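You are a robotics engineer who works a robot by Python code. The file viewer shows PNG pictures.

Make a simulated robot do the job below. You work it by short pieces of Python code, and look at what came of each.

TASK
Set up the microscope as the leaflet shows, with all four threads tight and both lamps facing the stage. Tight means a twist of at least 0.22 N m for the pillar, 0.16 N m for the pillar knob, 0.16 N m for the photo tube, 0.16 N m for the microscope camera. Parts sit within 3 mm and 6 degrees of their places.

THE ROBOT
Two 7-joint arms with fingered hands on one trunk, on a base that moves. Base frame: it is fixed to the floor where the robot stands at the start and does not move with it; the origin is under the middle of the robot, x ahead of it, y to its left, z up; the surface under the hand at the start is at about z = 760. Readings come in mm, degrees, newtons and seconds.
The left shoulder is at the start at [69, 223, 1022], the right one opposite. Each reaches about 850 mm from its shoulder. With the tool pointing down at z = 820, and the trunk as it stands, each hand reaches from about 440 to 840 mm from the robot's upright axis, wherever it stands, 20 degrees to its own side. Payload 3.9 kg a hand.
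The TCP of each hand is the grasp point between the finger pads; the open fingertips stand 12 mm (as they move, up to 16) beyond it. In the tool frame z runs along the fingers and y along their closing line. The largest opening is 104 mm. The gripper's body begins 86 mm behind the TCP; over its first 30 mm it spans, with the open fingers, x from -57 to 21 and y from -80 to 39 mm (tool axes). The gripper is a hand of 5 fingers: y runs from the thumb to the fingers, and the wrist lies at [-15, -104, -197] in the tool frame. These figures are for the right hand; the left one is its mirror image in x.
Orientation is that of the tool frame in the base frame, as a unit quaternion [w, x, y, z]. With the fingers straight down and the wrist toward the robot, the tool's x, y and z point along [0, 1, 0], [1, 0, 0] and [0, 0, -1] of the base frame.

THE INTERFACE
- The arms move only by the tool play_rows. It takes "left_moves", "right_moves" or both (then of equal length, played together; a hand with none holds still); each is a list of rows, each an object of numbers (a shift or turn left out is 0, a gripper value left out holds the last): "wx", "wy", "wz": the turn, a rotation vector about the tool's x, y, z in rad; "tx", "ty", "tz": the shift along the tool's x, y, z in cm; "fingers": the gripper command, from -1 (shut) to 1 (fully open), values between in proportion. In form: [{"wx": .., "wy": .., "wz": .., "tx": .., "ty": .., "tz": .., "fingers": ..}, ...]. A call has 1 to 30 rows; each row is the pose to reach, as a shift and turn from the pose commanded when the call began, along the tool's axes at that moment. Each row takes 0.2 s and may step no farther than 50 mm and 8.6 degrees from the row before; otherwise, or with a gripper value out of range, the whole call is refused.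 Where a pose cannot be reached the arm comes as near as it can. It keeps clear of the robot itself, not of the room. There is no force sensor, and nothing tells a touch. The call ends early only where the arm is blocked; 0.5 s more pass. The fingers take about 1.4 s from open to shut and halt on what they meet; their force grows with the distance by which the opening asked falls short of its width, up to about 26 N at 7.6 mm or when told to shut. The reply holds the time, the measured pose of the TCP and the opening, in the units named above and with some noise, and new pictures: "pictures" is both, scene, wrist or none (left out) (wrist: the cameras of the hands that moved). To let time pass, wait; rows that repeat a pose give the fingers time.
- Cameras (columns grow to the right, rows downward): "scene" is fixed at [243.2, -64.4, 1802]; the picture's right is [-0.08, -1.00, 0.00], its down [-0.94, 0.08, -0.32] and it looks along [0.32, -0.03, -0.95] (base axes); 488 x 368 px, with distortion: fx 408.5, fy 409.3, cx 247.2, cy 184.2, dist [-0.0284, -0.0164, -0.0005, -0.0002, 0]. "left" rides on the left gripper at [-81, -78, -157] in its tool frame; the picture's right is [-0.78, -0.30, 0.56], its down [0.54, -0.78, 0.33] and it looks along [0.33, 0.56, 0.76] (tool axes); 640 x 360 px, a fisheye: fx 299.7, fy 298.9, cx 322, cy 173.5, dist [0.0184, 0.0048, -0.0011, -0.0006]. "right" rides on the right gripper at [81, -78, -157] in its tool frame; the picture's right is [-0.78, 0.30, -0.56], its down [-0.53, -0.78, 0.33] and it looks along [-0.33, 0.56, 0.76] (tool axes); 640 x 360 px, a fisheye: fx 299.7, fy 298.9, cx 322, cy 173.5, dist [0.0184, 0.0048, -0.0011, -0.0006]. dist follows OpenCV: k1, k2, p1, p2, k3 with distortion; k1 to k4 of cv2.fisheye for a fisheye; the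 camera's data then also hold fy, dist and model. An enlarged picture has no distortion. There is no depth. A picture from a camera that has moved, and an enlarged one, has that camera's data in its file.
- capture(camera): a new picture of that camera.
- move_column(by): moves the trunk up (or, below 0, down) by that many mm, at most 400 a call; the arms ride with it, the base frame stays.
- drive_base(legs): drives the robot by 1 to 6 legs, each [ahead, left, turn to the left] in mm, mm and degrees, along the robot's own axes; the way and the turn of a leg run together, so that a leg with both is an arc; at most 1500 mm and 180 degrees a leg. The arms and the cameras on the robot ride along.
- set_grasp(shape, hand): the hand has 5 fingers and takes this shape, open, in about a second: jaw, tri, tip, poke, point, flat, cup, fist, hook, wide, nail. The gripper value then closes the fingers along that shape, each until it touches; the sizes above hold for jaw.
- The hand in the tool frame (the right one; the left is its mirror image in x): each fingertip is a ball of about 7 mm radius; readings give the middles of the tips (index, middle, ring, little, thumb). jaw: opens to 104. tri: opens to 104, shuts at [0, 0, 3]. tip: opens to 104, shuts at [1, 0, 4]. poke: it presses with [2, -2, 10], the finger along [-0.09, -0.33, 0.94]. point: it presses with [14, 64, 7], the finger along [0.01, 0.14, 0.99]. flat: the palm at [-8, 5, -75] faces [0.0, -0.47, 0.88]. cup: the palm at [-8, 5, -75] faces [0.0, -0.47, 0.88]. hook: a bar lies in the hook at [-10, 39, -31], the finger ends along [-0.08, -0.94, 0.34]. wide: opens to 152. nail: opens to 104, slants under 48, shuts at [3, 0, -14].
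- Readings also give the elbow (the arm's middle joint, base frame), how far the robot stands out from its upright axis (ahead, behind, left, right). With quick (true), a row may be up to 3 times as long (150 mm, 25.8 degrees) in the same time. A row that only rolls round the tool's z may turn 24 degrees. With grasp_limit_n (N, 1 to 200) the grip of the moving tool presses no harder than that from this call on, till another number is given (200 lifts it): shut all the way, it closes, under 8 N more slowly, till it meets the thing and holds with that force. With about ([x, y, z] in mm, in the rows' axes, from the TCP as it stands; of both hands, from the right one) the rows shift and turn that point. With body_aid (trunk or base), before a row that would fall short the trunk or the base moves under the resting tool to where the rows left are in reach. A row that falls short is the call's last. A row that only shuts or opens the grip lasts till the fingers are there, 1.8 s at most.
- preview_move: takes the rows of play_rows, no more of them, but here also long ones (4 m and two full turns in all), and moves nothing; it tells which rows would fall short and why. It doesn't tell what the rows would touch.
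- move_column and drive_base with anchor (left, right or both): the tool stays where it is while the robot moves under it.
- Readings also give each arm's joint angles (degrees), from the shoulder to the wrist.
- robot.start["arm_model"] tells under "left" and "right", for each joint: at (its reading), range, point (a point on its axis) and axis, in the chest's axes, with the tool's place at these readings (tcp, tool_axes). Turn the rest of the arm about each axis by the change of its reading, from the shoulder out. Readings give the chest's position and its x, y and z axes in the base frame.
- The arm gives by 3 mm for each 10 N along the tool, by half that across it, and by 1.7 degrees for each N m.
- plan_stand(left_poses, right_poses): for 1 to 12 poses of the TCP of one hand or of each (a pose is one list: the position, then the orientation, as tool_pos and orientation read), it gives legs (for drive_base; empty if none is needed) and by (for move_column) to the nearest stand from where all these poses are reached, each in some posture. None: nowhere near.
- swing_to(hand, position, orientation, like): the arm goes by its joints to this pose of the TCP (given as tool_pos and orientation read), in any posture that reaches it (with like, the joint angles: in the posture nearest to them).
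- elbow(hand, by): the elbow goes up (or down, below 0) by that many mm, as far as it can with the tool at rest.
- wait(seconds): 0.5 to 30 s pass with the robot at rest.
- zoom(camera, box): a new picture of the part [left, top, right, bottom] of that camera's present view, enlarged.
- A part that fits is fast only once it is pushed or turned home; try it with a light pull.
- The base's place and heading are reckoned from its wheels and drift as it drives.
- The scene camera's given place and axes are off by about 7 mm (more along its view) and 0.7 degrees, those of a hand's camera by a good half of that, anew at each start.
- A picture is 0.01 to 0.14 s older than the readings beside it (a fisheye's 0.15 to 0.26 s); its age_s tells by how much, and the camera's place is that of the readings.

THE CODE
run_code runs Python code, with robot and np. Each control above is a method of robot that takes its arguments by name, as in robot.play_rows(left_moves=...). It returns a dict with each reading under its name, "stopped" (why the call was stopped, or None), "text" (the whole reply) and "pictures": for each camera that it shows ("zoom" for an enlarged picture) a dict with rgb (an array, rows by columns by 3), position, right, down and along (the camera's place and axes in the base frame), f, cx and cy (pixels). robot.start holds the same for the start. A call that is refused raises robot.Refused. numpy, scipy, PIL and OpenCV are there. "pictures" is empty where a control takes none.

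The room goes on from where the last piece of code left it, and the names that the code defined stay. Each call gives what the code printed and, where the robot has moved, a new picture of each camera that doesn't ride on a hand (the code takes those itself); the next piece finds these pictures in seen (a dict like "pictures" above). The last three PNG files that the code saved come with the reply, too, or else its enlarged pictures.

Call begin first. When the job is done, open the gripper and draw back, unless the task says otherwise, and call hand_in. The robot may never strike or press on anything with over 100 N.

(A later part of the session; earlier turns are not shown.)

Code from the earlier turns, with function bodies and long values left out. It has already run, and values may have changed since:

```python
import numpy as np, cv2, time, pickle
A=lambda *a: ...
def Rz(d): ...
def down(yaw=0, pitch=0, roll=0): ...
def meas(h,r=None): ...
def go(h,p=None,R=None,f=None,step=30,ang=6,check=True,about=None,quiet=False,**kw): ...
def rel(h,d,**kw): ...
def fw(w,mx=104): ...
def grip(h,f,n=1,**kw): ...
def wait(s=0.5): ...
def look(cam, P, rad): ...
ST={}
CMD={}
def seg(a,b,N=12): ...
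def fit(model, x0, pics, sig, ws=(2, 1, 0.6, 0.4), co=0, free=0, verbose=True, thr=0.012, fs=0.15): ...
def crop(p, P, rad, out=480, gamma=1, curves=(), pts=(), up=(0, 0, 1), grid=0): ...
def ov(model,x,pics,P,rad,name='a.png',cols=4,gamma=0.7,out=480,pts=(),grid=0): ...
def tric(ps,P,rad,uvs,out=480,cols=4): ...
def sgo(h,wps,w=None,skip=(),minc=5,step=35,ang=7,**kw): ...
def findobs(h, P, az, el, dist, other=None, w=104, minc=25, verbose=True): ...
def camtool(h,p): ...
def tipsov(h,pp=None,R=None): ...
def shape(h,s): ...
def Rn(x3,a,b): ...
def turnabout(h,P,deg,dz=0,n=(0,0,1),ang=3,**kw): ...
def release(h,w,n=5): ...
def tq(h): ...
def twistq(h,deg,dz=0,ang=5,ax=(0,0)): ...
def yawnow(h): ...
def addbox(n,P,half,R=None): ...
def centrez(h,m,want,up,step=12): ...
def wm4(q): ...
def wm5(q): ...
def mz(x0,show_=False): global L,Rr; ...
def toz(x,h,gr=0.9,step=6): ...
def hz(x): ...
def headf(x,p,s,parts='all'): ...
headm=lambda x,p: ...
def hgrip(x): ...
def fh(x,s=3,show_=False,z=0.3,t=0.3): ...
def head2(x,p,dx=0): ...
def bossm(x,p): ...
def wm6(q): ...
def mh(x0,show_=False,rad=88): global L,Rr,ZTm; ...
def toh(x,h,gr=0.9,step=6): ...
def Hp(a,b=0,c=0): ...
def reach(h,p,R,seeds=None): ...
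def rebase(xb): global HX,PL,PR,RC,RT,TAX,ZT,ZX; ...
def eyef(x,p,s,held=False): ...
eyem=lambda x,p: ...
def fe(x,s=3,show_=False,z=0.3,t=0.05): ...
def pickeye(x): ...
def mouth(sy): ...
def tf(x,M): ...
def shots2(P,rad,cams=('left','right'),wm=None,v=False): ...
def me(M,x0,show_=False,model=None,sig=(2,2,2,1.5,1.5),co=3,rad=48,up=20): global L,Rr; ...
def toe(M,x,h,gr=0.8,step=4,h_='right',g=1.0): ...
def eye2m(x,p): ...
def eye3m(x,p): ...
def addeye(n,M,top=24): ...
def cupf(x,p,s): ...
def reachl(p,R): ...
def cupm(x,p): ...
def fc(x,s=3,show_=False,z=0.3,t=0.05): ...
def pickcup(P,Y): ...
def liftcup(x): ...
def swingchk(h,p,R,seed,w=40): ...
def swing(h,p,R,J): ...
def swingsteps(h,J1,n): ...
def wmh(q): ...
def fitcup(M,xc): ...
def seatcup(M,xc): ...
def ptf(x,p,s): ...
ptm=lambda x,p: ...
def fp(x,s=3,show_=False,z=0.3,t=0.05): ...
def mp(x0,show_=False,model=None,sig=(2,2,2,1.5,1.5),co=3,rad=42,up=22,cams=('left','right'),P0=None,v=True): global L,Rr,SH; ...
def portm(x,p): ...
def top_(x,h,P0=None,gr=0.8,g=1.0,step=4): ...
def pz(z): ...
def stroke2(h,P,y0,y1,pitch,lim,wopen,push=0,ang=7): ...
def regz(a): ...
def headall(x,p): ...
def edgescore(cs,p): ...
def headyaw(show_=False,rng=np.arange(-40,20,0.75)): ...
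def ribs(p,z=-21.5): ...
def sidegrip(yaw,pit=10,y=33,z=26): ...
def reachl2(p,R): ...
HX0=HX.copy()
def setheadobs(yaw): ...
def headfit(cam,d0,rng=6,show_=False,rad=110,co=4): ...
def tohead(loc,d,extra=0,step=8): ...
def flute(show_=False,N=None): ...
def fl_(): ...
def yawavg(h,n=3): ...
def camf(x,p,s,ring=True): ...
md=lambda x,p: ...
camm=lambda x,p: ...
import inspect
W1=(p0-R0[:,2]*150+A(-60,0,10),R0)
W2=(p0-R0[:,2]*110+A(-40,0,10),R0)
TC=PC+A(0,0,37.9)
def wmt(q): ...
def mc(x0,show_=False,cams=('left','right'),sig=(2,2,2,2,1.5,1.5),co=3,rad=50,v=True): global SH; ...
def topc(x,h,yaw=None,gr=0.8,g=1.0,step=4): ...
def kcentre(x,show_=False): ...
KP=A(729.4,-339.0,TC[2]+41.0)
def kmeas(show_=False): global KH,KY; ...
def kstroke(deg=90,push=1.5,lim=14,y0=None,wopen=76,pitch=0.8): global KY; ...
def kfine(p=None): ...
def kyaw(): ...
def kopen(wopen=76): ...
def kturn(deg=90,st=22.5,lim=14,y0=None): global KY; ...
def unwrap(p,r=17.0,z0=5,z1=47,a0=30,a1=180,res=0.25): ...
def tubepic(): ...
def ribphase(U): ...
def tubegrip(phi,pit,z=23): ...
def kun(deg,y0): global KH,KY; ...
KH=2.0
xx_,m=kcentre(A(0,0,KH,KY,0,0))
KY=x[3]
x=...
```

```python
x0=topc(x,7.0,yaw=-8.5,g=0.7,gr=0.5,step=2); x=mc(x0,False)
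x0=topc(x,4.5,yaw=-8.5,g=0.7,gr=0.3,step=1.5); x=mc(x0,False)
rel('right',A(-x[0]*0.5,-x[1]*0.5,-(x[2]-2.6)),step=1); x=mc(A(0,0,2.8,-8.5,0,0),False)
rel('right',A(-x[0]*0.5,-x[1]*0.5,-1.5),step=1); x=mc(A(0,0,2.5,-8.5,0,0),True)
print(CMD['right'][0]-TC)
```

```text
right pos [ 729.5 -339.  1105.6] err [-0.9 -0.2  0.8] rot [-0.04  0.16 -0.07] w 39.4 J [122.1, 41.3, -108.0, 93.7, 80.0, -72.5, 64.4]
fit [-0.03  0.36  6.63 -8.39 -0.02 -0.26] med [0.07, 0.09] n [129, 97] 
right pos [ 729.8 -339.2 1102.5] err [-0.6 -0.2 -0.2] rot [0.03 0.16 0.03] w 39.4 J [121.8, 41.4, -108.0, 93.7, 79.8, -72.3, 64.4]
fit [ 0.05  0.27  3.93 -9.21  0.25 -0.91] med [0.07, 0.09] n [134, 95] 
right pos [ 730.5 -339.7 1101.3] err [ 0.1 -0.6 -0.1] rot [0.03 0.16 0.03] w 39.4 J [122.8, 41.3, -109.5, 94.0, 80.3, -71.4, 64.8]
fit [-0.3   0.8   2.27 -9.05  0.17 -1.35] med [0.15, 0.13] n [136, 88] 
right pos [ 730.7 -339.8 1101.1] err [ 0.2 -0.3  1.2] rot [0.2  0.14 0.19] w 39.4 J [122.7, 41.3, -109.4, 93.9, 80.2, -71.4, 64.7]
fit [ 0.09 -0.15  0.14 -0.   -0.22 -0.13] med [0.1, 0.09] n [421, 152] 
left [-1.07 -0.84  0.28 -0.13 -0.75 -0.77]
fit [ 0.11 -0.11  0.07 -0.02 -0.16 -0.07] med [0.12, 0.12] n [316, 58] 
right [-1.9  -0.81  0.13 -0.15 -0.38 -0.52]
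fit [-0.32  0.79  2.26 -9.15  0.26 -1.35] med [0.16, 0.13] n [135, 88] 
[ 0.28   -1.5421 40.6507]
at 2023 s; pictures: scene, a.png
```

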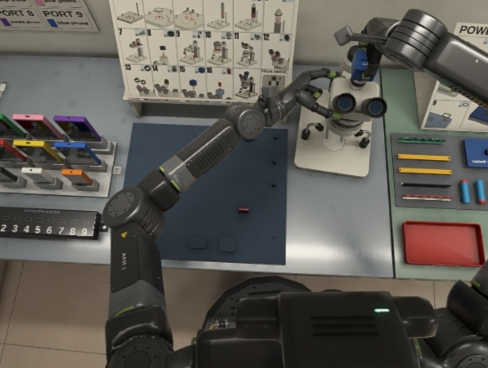

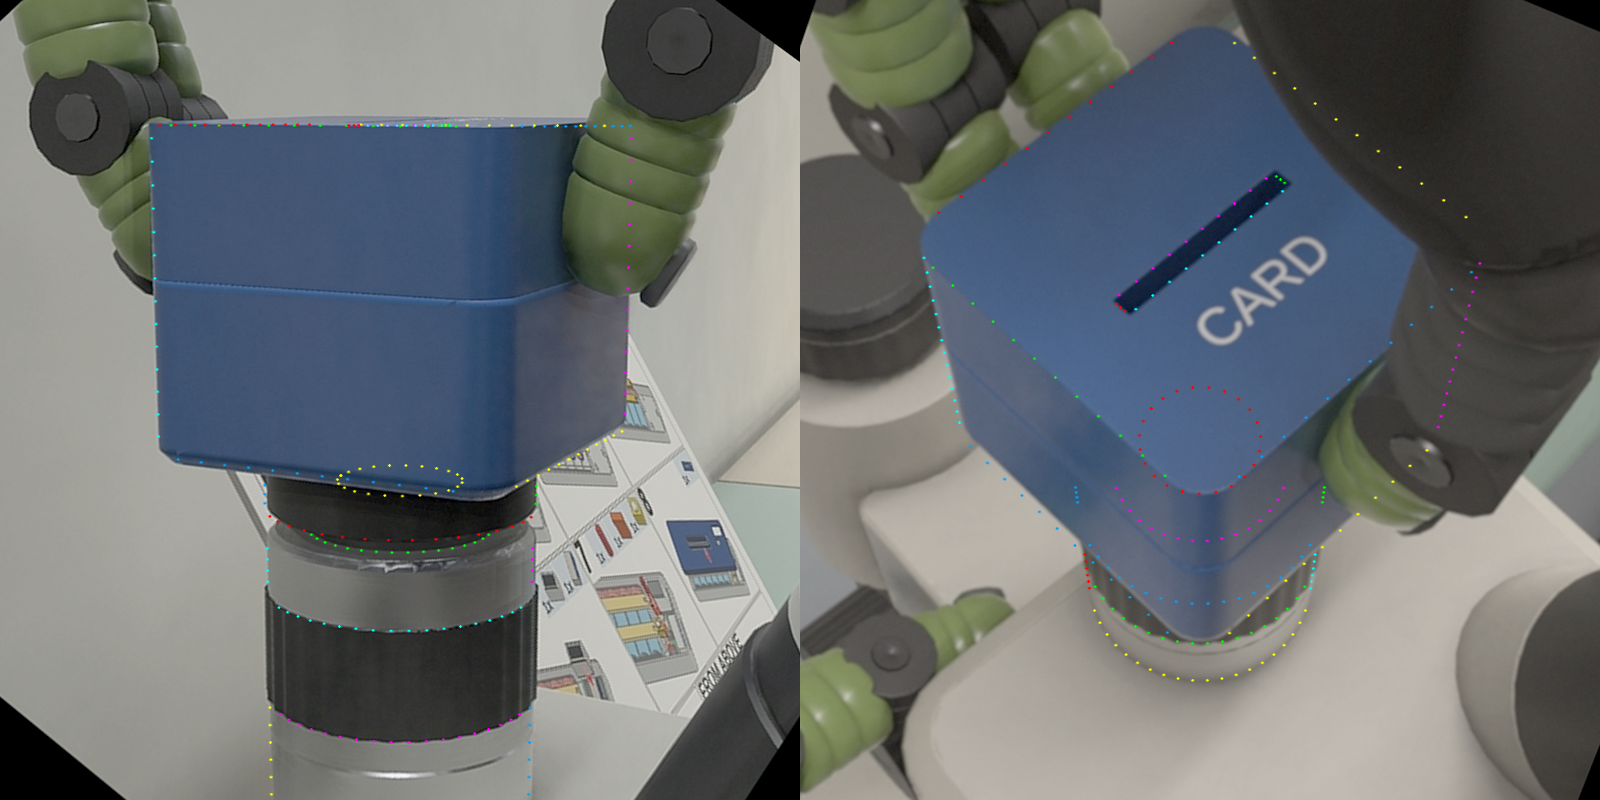

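```python
twistq('right',-30,-0.07,ang=4,ax=(0,0.2)); tq('right'); rel('right',A(0,0,1.5),quiet=True); kopen()
KY=-39; KH=2.0; print(kmeas(),kfine())
def kin(deg=90,y0=None,push=1.0):
    global KY,KH
    KH=2.1+(KY+9)*0.8/360; y0=(KY-30)%90+30 if y0 is None else y0
    P=A(KP[0]-0.2,KP[1]+0.3,TC[2]+KH+38.7)
    go('right',P,down(y0),ang=8.4,check=False,quiet=True)
    grip('right',-1,n=2,grasp_limit_n=13)
    twistq('right',-deg,-0.8*deg/360-push*0.5,ang=6,ax=(0,0.2)); a=yawnow('right').mean()
    kopen(); k0=KY; KY-=deg; KH-=0.2; x=kmeas(); print('  from',round(y0,1),'lag %.2f'%a,'turned %.1f'%(KY-k0),'yaw %.1f'%KY,'height',kfine()[0])
kin(68,KY%90)
for k in range(4): kin()
```

```text
yaw -39.7 lag cam -0.17 read -0.11 tips [ 7.3 26.   3.8] [-9.4 25.8  3.6] [ -0.8 -29.5   3.3]
[ -0.25   0.05   2.06 -37.11  -0.02   0.01] (np.float64(1.93), np.float64(-36.7))
right width 40.4 tips [[8.2, 26.8, 3.6], [-8.9, 26.4, 3.6], [-24.2, -7.0, -61.7], [-35.9, -7.6, -68.0], [-0.5, -28.8, 3.3]]
  from 52.9 lag 0.01 turned -69.3 yaw -106.4 height 1.75
right width 40.9 tips [[8.7, 27.3, 3.8], [-9.4, 28.0, 4.2], [-25.0, -6.8, -61.9], [-35.8, -8.0, -68.0], [-0.1, -28.1, 3.0]]
  from 73.6 lag -0.06 turned -89.4 yaw -195.8 height 1.56
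right width 41.7 tips [[8.5, 27.6, 4.2], [-9.4, 28.6, 3.3], [-24.2, -6.5, -62.8], [-36.6, -7.5, -66.8], [-0.6, -27.7, 3.3]]
  from 74.2 lag 0.03 turned -89.7 yaw -285.5 height 1.4
right width 40.3 tips [[8.6, 25.9, 3.7], [-9.4, 26.9, 3.7], [-24.7, -7.1, -61.5], [-35.8, -8.1, -67.5], [-0.4, -28.9, 2.9]]
  from 74.5 lag -0.23 turned -91.3 yaw -376.7 height 1.23
right width 40.9 tips [[9.0, 27.1, 4.3], [-8.3, 27.0, 4.3], [-23.7, -7.1, -62.4], [-36.0, -8.5, -67.6], [0.0, -29.5, 2.6]]
  from 73.3 lag -0.22 turned -90.3 yaw -467.0 height 1.05
at 2082 s; pictures: scene, 3791_zoom.png, 3798_zoom.png, 3799_zoom.png
```

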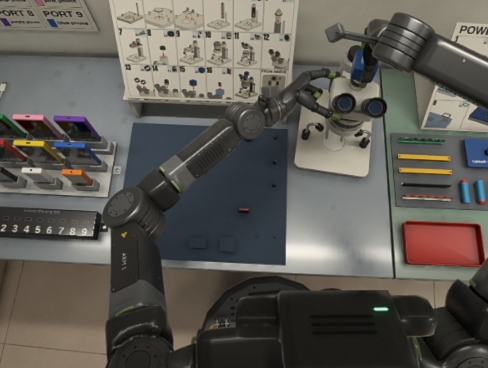

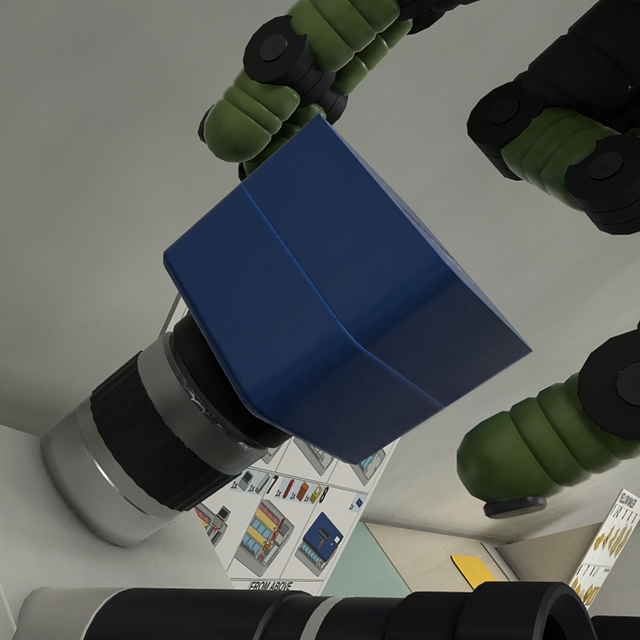

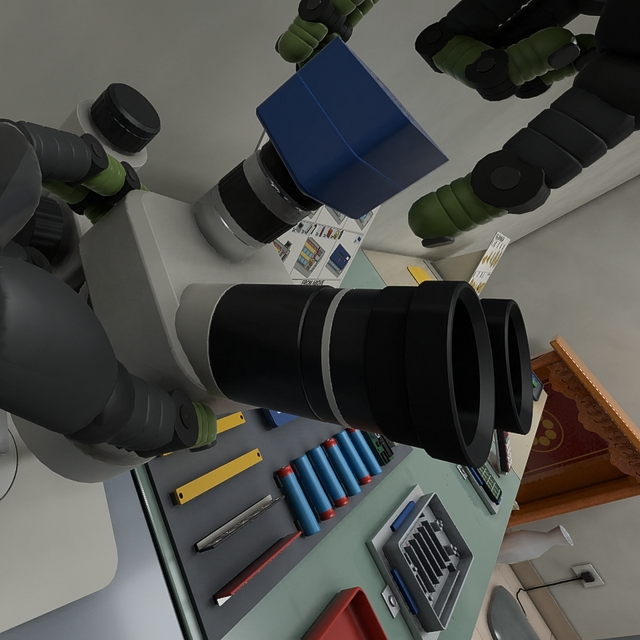

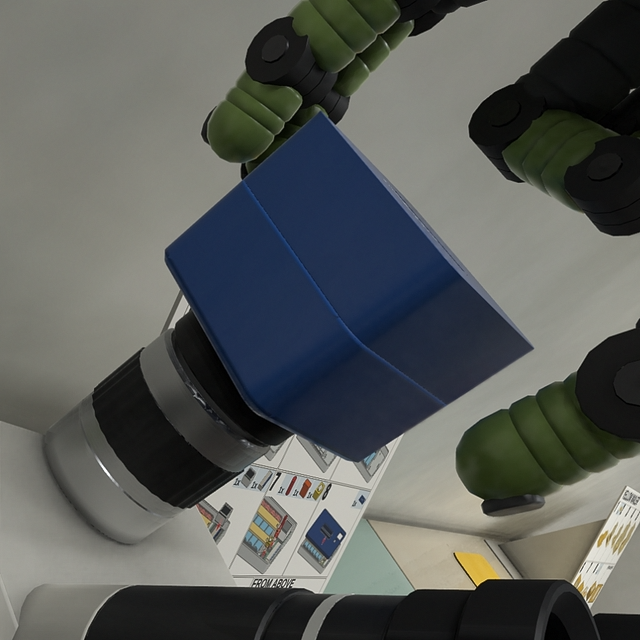

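```python
for k in range(6): kin(push=0.3)
print(ribphase(tubepic())[0]); xh,loc=headfit('left',1,rng=3)
```

```text
right width 40.2 tips [[8.7, 27.0, 3.8], [-8.3, 28.1, 3.2], [-24.6, -7.0, -59.2], [-35.9, -7.0, -66.0], [-0.1, -27.7, 3.8]]
  from 73.0 lag -0.28 turned -89.5 yaw -556.5 height 0.87
right width 40.0 tips [[9.0, 26.6, 4.4], [-8.9, 27.5, 3.4], [-25.6, -6.8, -62.0], [-36.2, -7.7, -67.5], [-0.6, -29.0, 2.9]]
  from 73.5 lag -0.35 turned -90.1 yaw -646.6 height 0.68
right width 39.3 tips [[9.3, 27.1, 4.4], [-8.7, 27.7, 3.7], [-24.7, -7.0, -61.8], [-35.8, -8.3, -67.3], [0.0, -28.8, 2.6]]
  from 73.4 lag -0.31 turned -89.7 yaw -736.3 height 0.45
right width 39.7 tips [[8.9, 27.8, 5.3], [-8.3, 28.1, 3.3], [-25.5, -7.5, -62.1], [-35.4, -7.8, -68.2], [0.0, -27.9, 2.2]]
  from 73.7 lag -0.04 turned -90.3 yaw -826.6 height 0.19
right width 40.2 tips [[8.6, 26.6, 3.7], [-7.7, 27.0, 4.0], [-23.9, -7.3, -61.2], [-36.2, -8.1, -67.3], [-0.7, -28.9, 3.3]]
  from 73.4 lag -0.09 turned -88.9 yaw -915.5 height -0.0
right width 41.4 tips [[8.9, 28.0, 4.0], [-8.4, 28.2, 3.7], [-25.5, -6.9, -58.8], [-36.0, -8.4, -65.1], [0.2, -28.1, 2.4]]
  from 74.5 lag -0.04 turned -90.0 yaw -1005.5 height -0.15
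0.29
left head [-0.63 -1.03  0.25 -0.1  -0.66  0.1 ] tcp in head [ 1.4 34.3 27.7] tool y in head [ 1.     0.004 -0.   ]
at 2150 s; pictures: scene, 3850_zoom.png, 3851_zoom.png, 3853_zoom.png
```

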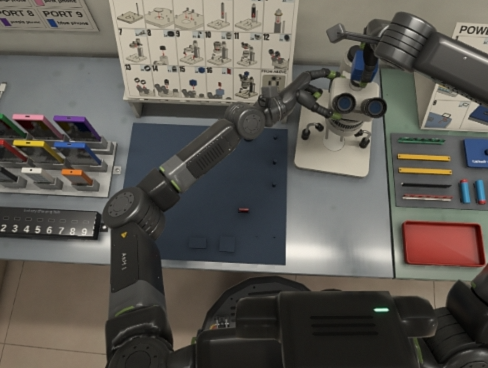

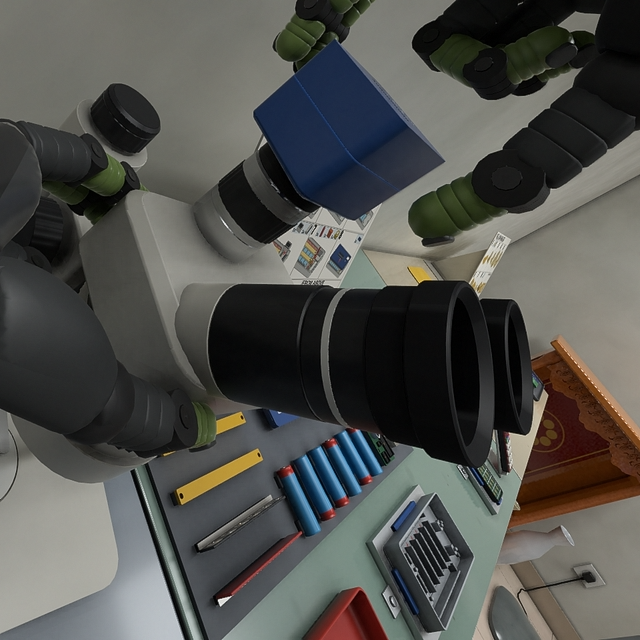

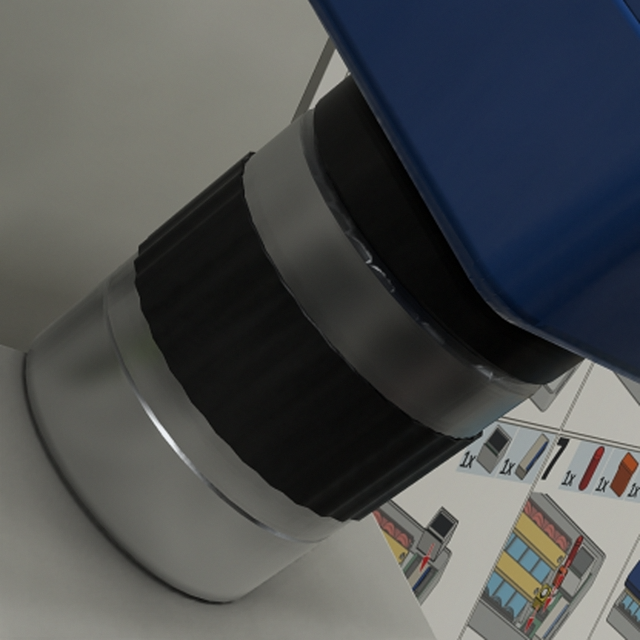

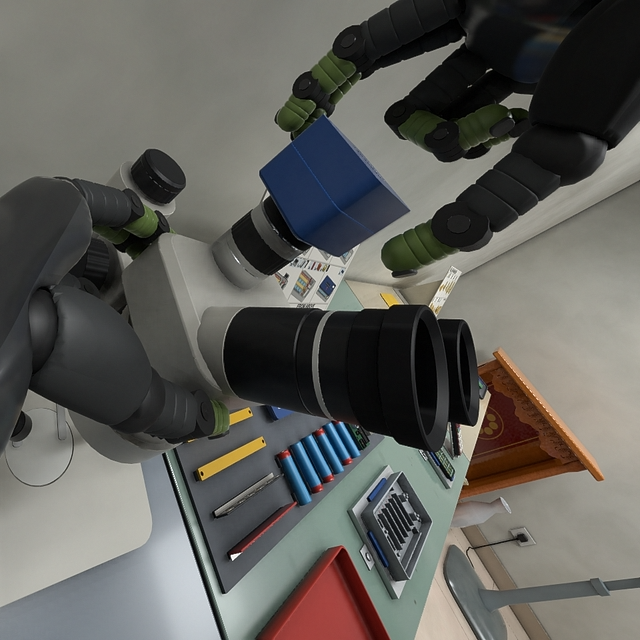

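```python
kin(50,push=0); KH=-0.2
go('right',CMD['right'][0],down(KY%90),check=False,quiet=True)
xx_,m=kcentre(A(0,0,KH,KY,0,0)); centrez('right',m,(0,0.2,3.3),0); xx_,m=kcentre(A(0,0,KH,KY,0,0))
f0=yawavg('right')
grip('right',-1,n=3,grasp_limit_n=20); KY=kyaw(); print('free',round(f0,2),'cam',round(KY,1)); still=0
for k in range(10):
    twistq('right',-6,0,ang=3,ax=(0,0.2)); a=yawavg('right',2); k0=KY; KY-=4; KY=kyaw()
    print('hand -%d cam yaw %.1f turned %.1f lag %.2f'%(6*k+6,KY,k0-KY,a-f0),'ribs',ribphase(tubepic())[0])
    if (k0-KY<1.2 and a-f0>0.9) or a-f0>1.4: break
kopen(); print('free lag',round(yawavg('right')-f0,2),'ribs',ribphase(tubepic())[0],kmeas(True),kfine())
xh,loc=headfit('left',0,rng=3)
```

```text
right width 40.1 tips [[9.2, 26.7, 4.0], [-9.0, 27.7, 3.5], [-25.6, -6.7, -62.4], [-35.1, -8.1, -66.9], [0.5, -28.9, 2.8]]
  from 74.5 lag 0.24 turned -50.8 yaw -1056.3 height -0.26
fit [  727.11  -338.42  1059.64 -1054.37    -0.46    -0.02] med [0.04] n [111] 
in tool [ 0.9 -0.4  2.7] tips [[9.0, 45.0, 4.0], [-8.4, 45.0, 3.8], [0.5, -46.2, 3.7]]
right pos [ 728.2 -338.6 1098. ] err [ 0.1 -0.6 -0.3] rot [ 0.19  0.29 -0.1 ] w 75.9 J [126.1, 45.2, -115.3, 90.2, 100.7, -54.5, 20.6]
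fit [  726.82  -338.06  1059.47 -1054.38    -0.46    -0.01] med [0.03] n [110] 
in tool [-0.2 -0.3  3.3] tips [[9.0, 45.0, 4.0], [-8.4, 45.0, 3.8], [0.5, -46.2, 3.7]]
right width 38.5 tips [[8.2, 25.5, 3.9], [-8.8, 27.3, 4.1], [-25.4, -7.1, -60.6], [-35.9, -7.6, -66.9], [-0.7, -27.3, 2.8]]
free -0.04 cam -1054.4
hand -6 cam yaw -1060.2 turned 5.8 lag 0.22 ribs 0.22
hand -12 cam yaw -1065.6 turned 5.4 lag 0.08 ribs 0.2
hand -18 cam yaw -1071.5 turned 5.9 lag 0.17 ribs 0.24
hand -24 cam yaw -1075.8 turned 4.3 lag 0.36 ribs 0.25
hand -30 cam yaw -1081.9 turned 6.0 lag 0.46 ribs 0.3
hand -36 cam yaw -1088.6 turned 6.7 lag 0.87 ribs 10.64
hand -42 cam yaw -1094.8 turned 6.2 lag 0.52 ribs 8.26
hand -48 cam yaw -1095.6 turned 0.8 lag 0.82 ribs 7.93
hand -54 cam yaw -1096.1 turned 0.5 lag 1.52 ribs 7.74
fit [-0.01 -0.19  0.08  0.05 -0.2  -0.22] med [0.12, 0.11] n [402, 135] 
left [-1.16 -0.77 -0.07 -0.14 -0.51 -1.11]
free lag 0.26 ribs 8.38 [   -0.32     0.11     0.45 -1094.83    -0.01     0.01] (np.float64(-0.25), np.float64(-1095.0))
left head [-0.33 -1.05  0.21 -0.34 -0.68  0.09] tcp in head [ 1.1 34.5 27.1] tool y in head [ 1.     0.007 -0.001]
at 2191 s; pictures: scene, a.png
```

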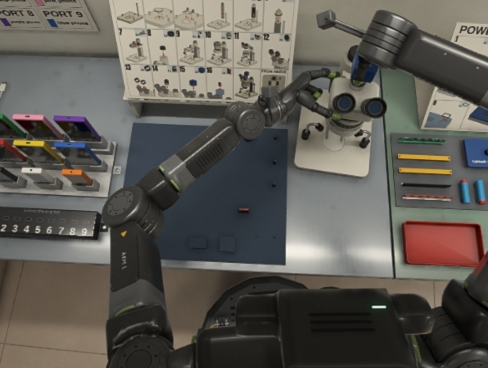

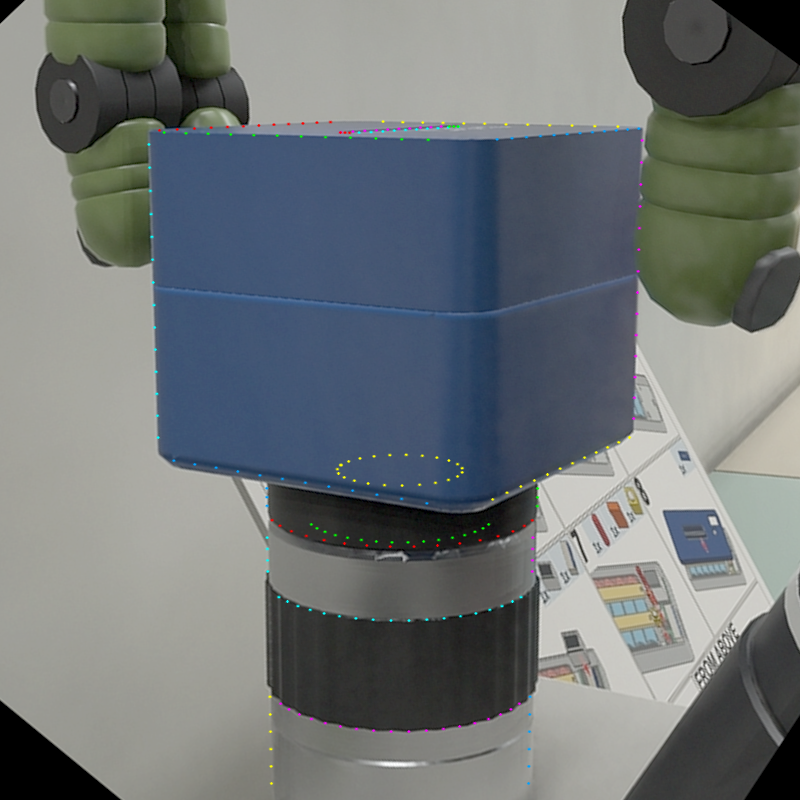

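```python
KYF=KY+1080
rel('right',A(0,0,60),step=15)
turnabout('left',HX0[:3],1.0,ang=1); xh,loc=headfit('left',0.5,rng=3)
release('left',101,n=5); xh,loc=headfit('left',0.5,rng=3)
c,C=CMD['left']; go('left',c-C[:,2]*45,step=10)
xh,loc=headfit('left',0.5,rng=3)
addbox('kcam',TC+A(0,0,28),(23,23,20),Rz(KYF))
r=sgo('left',[W2,W1],w=101)
grip('left',fw(38),n=2)
print(headyaw(True))
```

```text
right pos [ 728.7 -337.5 1158.6] err [0.6 0.3 0.3] rot [ 0.11 -0.2   0.23] w 77.2 J [137.0, 29.4, -122.3, 86.3, 91.4, -78.7, 80.2]
left pos [ 712.9 -300.   998.5] err [ 0.9 -0.4 -0.3] rot [ 0.29 -0.06  0.05] w 81.9 J [64.5, 14.5, -70.9, 76.2, 95.3, -16.0, 47.6]
left head [-0.3  -0.1  -0.67  0.55 -0.72  0.1 ] tcp in head [ 1.1 34.1 27.2] tool y in head [ 1.     0.009 -0.   ]
left width 95.2
left head [-0.08 -1.3   0.27  0.29 -0.53  0.01] tcp in head [-0.3 33.9 28.1] tool y in head [1.    0.012 0.   ]
left pos [ 721.8 -255.6 1009.3] err [0.3 1.  1.2] rot [0.19 0.07 0.06] w 95.2 J [62.6, 19.0, -65.3, 78.3, 100.5, -21.4, 41.0]
left head [-1.63  0.62  0.6   0.41 -0.55  0.09] tcp in head [-0.4 78.1 37.6] tool y in head [ 1.     0.011 -0.002]
clearance (40.6, 'head', 0, 0, 4) other arm 150
left pos [ 685.1 -158.1 1040.2] err [-1.1 -0.7  1.2] rot [-0.42  0.2  -0.03] w 95.2 J [59.9, 35.7, -60.1, 93.9, 107.0, -26.2, 40.2]
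left width 38.1 tips [[-9.3, 26.5, 4.2], [7.7, 25.9, 3.3], [24.6, -6.8, -55.6], [37.6, -8.2, -60.8], [0.2, -26.9, 4.0]]
[ 0.01  0.04 -0.8   0.4  -0.46  0.05]
at 2212 s; pictures: scene, a.png
```

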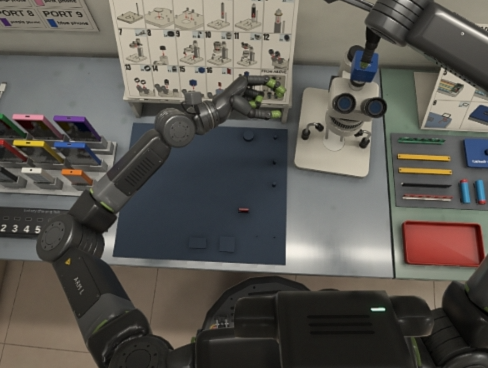

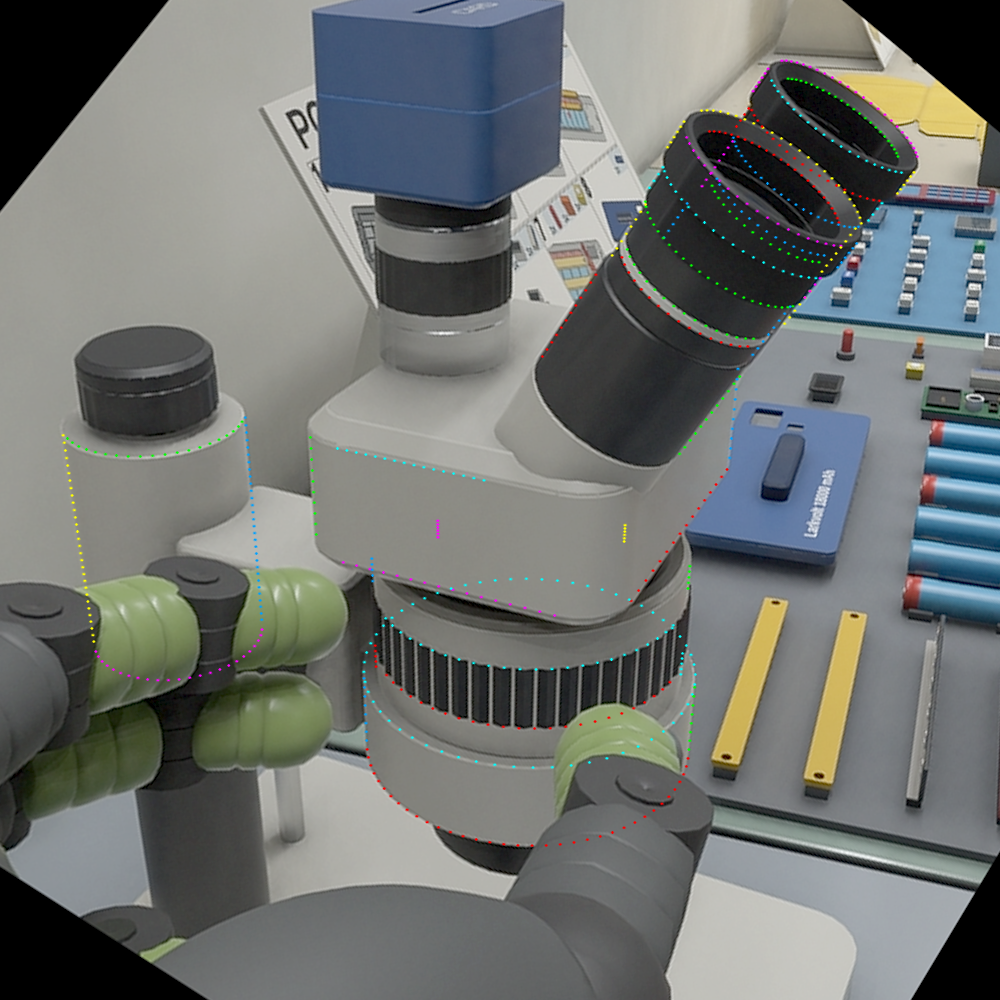

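```python
CP=A(521,-76,795)
print(ST['r']['left_joint angles'])
for az in (-95,-80):
    for el in (15,25):
        o=findobs('left',CP,az,el,400,w=38); print(az,el,None if o is None else (o[0].round(),))
```

```text
[59.9, 35.7, -60.1, 93.8, 107.0, -26.2, 40.1]
no observer pose
-95 15 None
no observer pose
-95 25 None
obs [567. 149. 904.] ((26.6, 'phones', 61), 492, array([  -2.,   57.,    2.,  104.,  123.,  -67., -144.]), (50, -90)) 2
-80 15 (array([567., 149., 904.]),)
obs [576. 159. 873.] ((33.6, 'phones', 61), 490, array([ 24.,  64., -25.,  96., 119., -68., -97.]), (50, -90)) 23
-80 25 (array([576., 159., 873.]),)
at 2212 s; pictures: none, as the robot has not moved
```

```python
cands={}
for az in (-90,-80,-65):
    for el in (20,30):
        for d in (300,350):
            o=findobs('left',CP,az,el,d,w=38,verbose=True)
            if o is not None: cands[(az,el,d)]=o; print('   ',az,el,d,len(o))
```

```text
obs [615.  41. 867.] ((32.3, 'phones', 69), 399, array([  28.,   46.,  -27.,   96.,  109.,  -69., -123.]), (50, -90)) 7
    -90 20 300 2
no observer pose
obs [614.  56. 834.] ((35.6, 'phones', 68), 405, array([ 42.,  47., -42.,  88., 105., -72., -88.]), (50, -90)) 24
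    -90 30 300 2
obs [614. 100. 859.] ((44.8, 'phones', 68), 431, array([ 42.,  51., -38.,  87., 109., -77., -90.]), (50, -90)) 25
    -90 30 350 2
obs [596.  59. 856.] ((33.3, 'phones', 69), 420, array([  21.,   54.,  -27.,  104.,  110.,  -56., -112.]), (50, -90)) 12
    -80 20 300 2
obs [587. 106. 873.] ((31.2, 'phones', 70), 453, array([  16.,   59.,  -20.,  103.,  116.,  -60., -117.]), (50, -90)) 10
    -80 20 350 2
obs [598.  52. 867.] ((72.6, 'phones', 69), 391, array([ 35.,  57., -40., 107., 100., -57., -92.]), (50, -90)) 24
    -80 30 300 2
obs [587. 107. 870.] ((62.6, 'phones', 69), 439, array([ 33.,  61., -35., 102., 109., -63., -87.]), (50, -90)) 25
    -80 30 350 2
obs [558.  72. 862.] ((71.1, 'phones', 70), 434, array([  14.,   72.,  -37.,  121.,  108.,  -24., -104.]), (50, -90)) 16
    -65 20 300 2
obs [538. 114. 879.] ((74.5, 'phones', 70), 466, array([  -4.,   82.,  -20.,  122.,  133.,  -23., -126.]), (50, -90)) 19
    -65 20 350 2
obs [555.  79. 845.] ((64.7, 'mat', 40), 434, array([ 31.,  70., -48., 117.,  95., -37., -64.]), (50, -90)) 40
    -65 30 300 2
obs [537. 118. 870.] ((80.2, 'phones', 61), 462, array([ 24.,  79., -41., 119., 109., -36., -74.]), (50, -90)) 47
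    -65 30 350 2
at 2212 s; pictures: none, as the robot has not moved
```

```python
OL=cands[(-80,30,300)]
r=sgo('left',[(A(610,20,960),OL[1]),OL],w=38)
print(ST['r']['left_joint angles'])
r=sgo('right',[(A(690,-320,1170),down(-10)),(A(600,-220,1130),down(-7)),(A(530,-110,980),down(-7))],w=77)
shape('right','tip') if 'shape' in globals() else None
grip('right',fw(30),n=2)
r=sgo('right',[(A(521,-76,850),down(-7))],w=30)
wait(0.5)
SH=[look(c,A(521,-76,788),32) for c in ('left','right')]
ov(lambda x,p:[],None,SH,A(521,-76,788),30,out=800,gamma=0.6)
```

```text
clearance (73.9, 'phones', 69, 21, 22) other arm 175
left pos [598.3  52.4 867.1] err [ 0.3 -0.1 -0.2] rot [-0.03  0.25  0.02] w 38.6 J [37.2, 58.7, -43.7, 107.5, 102.6, -54.2, -93.0]
[37.2, 58.7, -43.7, 107.5, 102.6, -54.2, -93.0]
clearance (34.9, 'cupL1', 10, 6, 14) other arm 125
right pos [ 529.2 -110.6  982.6] err [-0.8 -0.6  2.6] rot [-0.09 -0.08  0.03] w 77.2 J [129.5, 4.4, -117.4, 122.1, 77.1, -71.0, 126.1]
right width 29.0 tips [[-0.2, 22.1, 3.9], [-9.2, -4.7, -46.7], [-24.7, -7.3, -54.6], [-36.1, -8.1, -61.8], [0.2, -23.4, 3.0]]
clearance (44.3, 'card', 40, 3, 4) other arm 72
right pos [520.5 -76.9 849.8] err [-0.5 -0.9 -0.2] rot [-0.09 -0.08 -0.06] w 28.8 J [98.3, -0.9, -117.9, 113.5, 53.0, -84.9, 131.3]
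at 2226 s; pictures: scene, a.png
```

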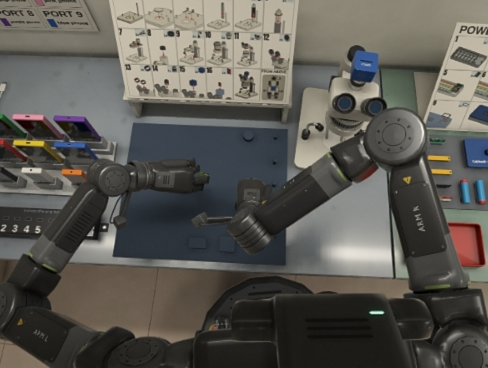

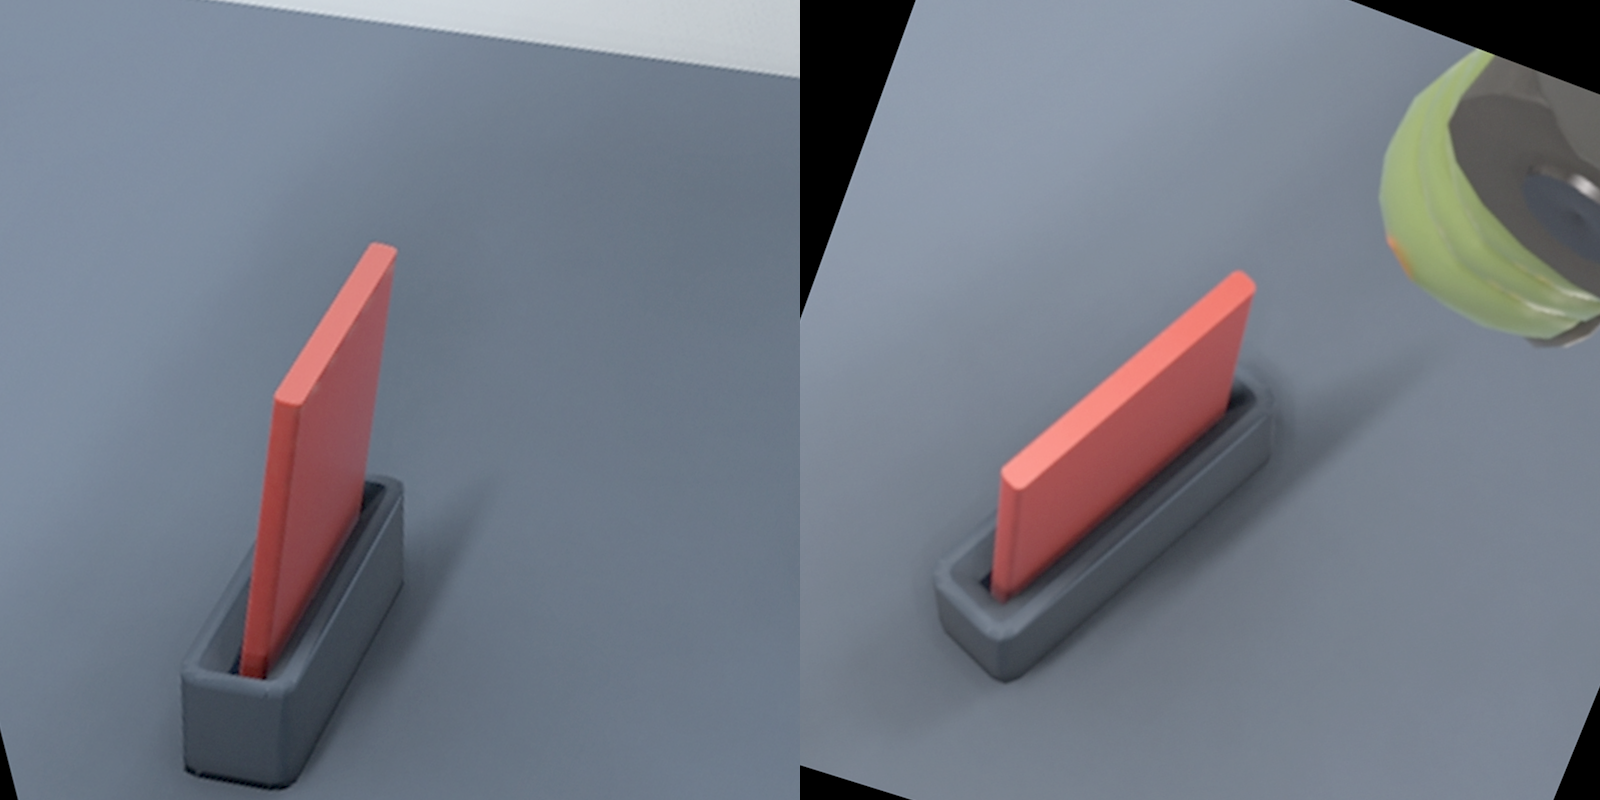

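```python
print(ST['r']['right_elbow'])
def cardf(x,p,s=(1.05,12,32),lo=22,hi=0,bottom=False):
    # origin: top centre; card hangs along -z
    R=Rn(x[3],x[4],x[5]); c=A(x[:3]); T=lambda v:c+np.asarray(v,float)@R.T; t,w,h=s
    o=R.T@(p['o']-c); sx=np.sign(p.get('csx',o[0])); sy=np.sign(p.get('csy',o[1])); cs=[]; e=0.15
    if hi==0:
        cs+=[seg(T((sg*t,-w+1,0)),T((sg*t,w-1,0)),14) for sg in (1,-1)]
        cs+=[seg(T((-t*.45,sg*w,0)),T((t*.45,sg*w,0)),3) for sg in (1,-1)]
    cs+=[seg(T((-sx*(t-e*0.3),sy*(w-e),-hi-1)),T((-sx*(t-e*0.3),sy*(w-e),-lo)),16),seg(T((sx*(t-e*0.3),-sy*(w-e),-hi-1)),T((sx*(t-e*0.3),-sy*(w-e),-lo)),16)]
    if bottom: cs+=[seg(T((sx*t,-w+1,-h)),T((sx*t,w-1,-h)),14),seg(T((-t*.45,sy*w,-h)),T((t*.45,sy*w,-h)),3)]
    return cs
P1=tric([( SH[0],), ]) if False else None
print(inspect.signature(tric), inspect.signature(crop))
x0=A(519,-75,797,-7,-6,0)
ov(cardf,x0,SH,A(521,-76,788),30,out=800,gamma=0.6)
```

```text
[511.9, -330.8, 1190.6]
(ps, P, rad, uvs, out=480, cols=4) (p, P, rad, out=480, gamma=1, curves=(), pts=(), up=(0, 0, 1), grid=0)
at 2226 s; pictures: a.png
```

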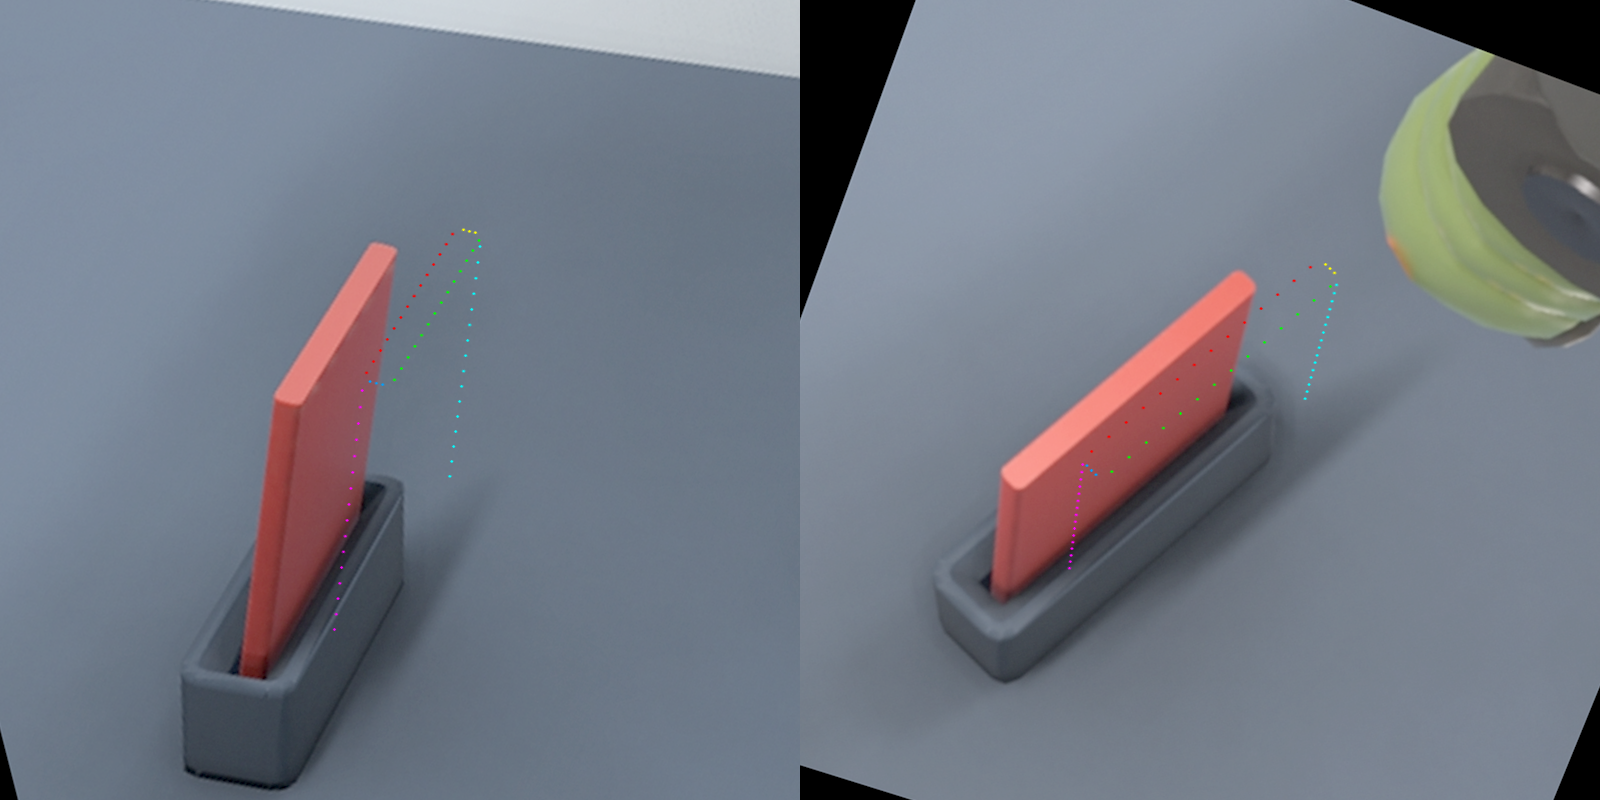

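```python
P1=tric(SH,A(521,-76,788),30,[(336,324),(1128,380)],out=800); print(P1)
P1=P1[0] if isinstance(P1,tuple) else P1
x0=np.r_[P1,-7,-6,0]
def f2(x,p): 
    d=x[8:11] if p['cam']=='left' else np.zeros(3)
    return cardf(np.r_[x[:3]+d,x[3:6]],p,(x[6],x[7],32))
xc=fit(f2,np.r_[x0,1.05,12,0,0,0],SH,[2,2,2,3,3,3,0.2,0.6,1,1,1],co=2,thr=0.006,ws=(1.2,.8,.5,.3))
ov(f2,xc,SH,A(521,-76,788),30,out=800,gamma=0.6)
```

```text
tri [523.9 -70.5 797. ] miss [0.84, 0.84]
[523.9399 -70.4678 797.0417]
fit [523.13 -70.65 796.88  -6.69  -7.18   0.91   1.06  11.89   1.56  -0.05   0.6 ] med [0.03, 0.04] n [66, 66]
at 2226 s; pictures: a.png
```

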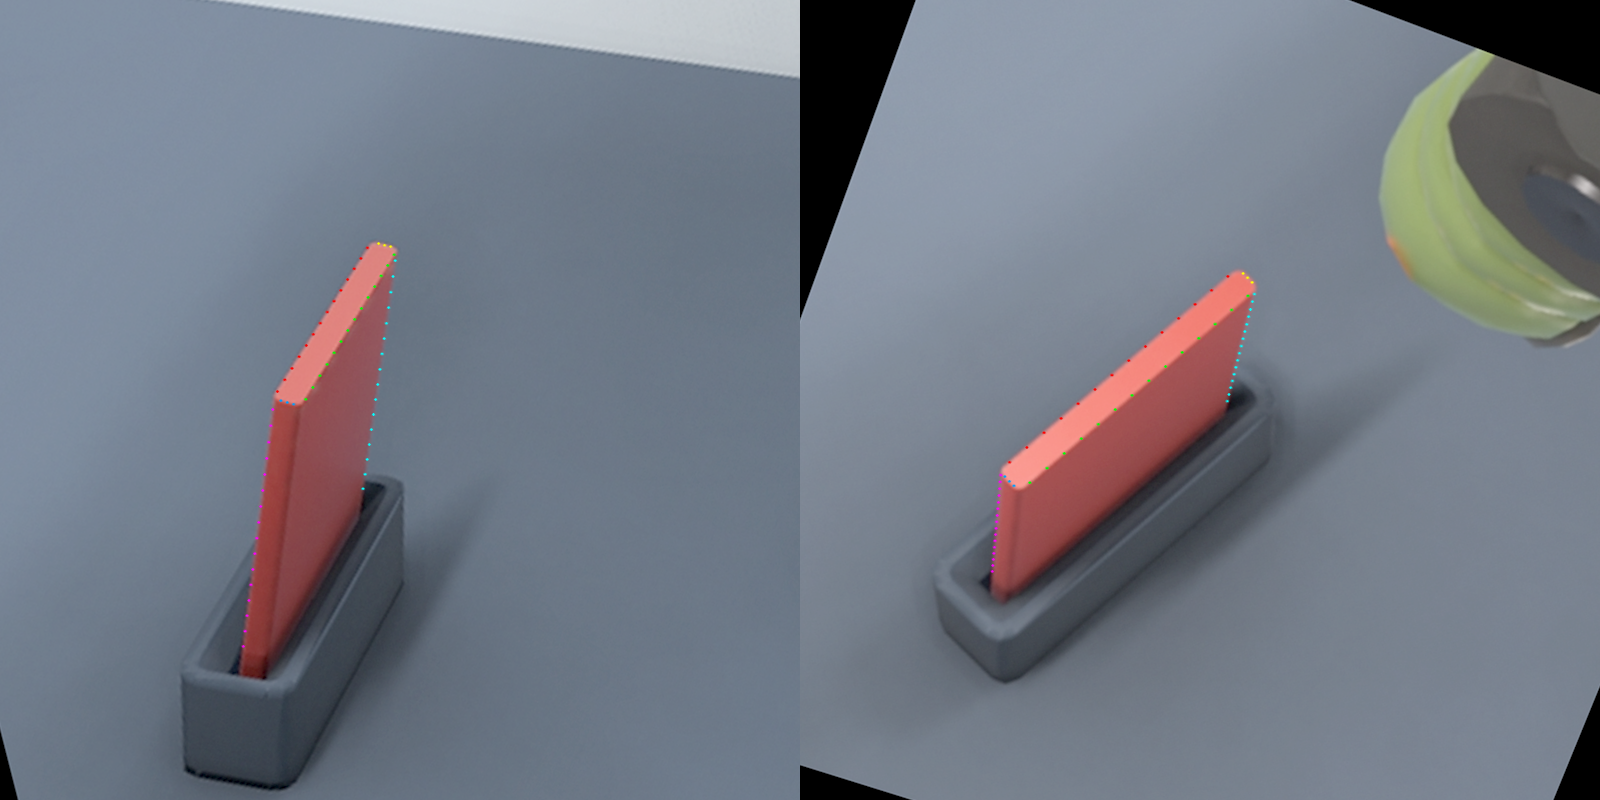

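```python
CS=(1.06,11.95,32)
cardm=lambda x,p:cardf(x,p,CS)
XC=xc[:6].copy()
def cardup(x):
    R=Rn(*x[3:6]); b=x[:3]-R[:,2]*32; return b+Rz(x[3])@A(-0.5,0,0)+A(0,0,32-5.5)
grip('right',fw(22),n=2)
go('right',cardup(XC)+A(0,0,3.7+25),down(-6.7),step=12)
def cardfind(show_=False,lo=22,hi=0):
    wait(0.5); p=look('right',XC[:3]-A(0,0,8),30); dz=(meas('right')[0][2]-camtool('right',p)[0][2])/2; p['o']=p['o']+A(0,0,dz)
    x=fit(lambda x,q:cardf(x,q,CS,lo,hi),XC,[p],[2,2,0.6,1,0.5,0.5],co=3,thr=0.006,ws=(1.2,.8,.5,.3))
    ct,cR=camtool('right',p); m=cR.T@(cardup(x)-ct); print('in tool',m.round(1),[ST['r']['right_fingertips'][i] for i in (0,4)])
    if show_:
        l=look('left',XC[:3],35); ov(lambda x,q:cardm(x,q)+tipsov('right',ct,cR)(x,q),x,[l,p],XC[:3],30,out=800,gamma=0.6)
    return x,m
x,m=cardfind(True)
```

```text
right width 20.5 tips [[-0.1, 16.8, 4.3], [-9.2, -4.7, -46.7], [-24.7, -7.3, -54.6], [-36.1, -8.1, -61.8], [-0.7, -17.0, 3.2]]
right pos [525.5 -73.  820.2] err [-1.1 -1.9 -0.1] rot [-0.08  0.09  0.05] w 21.3 J [91.8, 0.0, -116.7, 110.2, 47.7, -86.6, 127.8]
fit [525.66 -71.02 796.99  -6.67  -7.17   0.92] med [0.02] n [46] 
in tool [ 0.5  1.2 28.8] [[-0.2, 16.6, 4.5], [-0.1, -18.4, 2.4]]
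at 2229 s; pictures: scene, a.png
```

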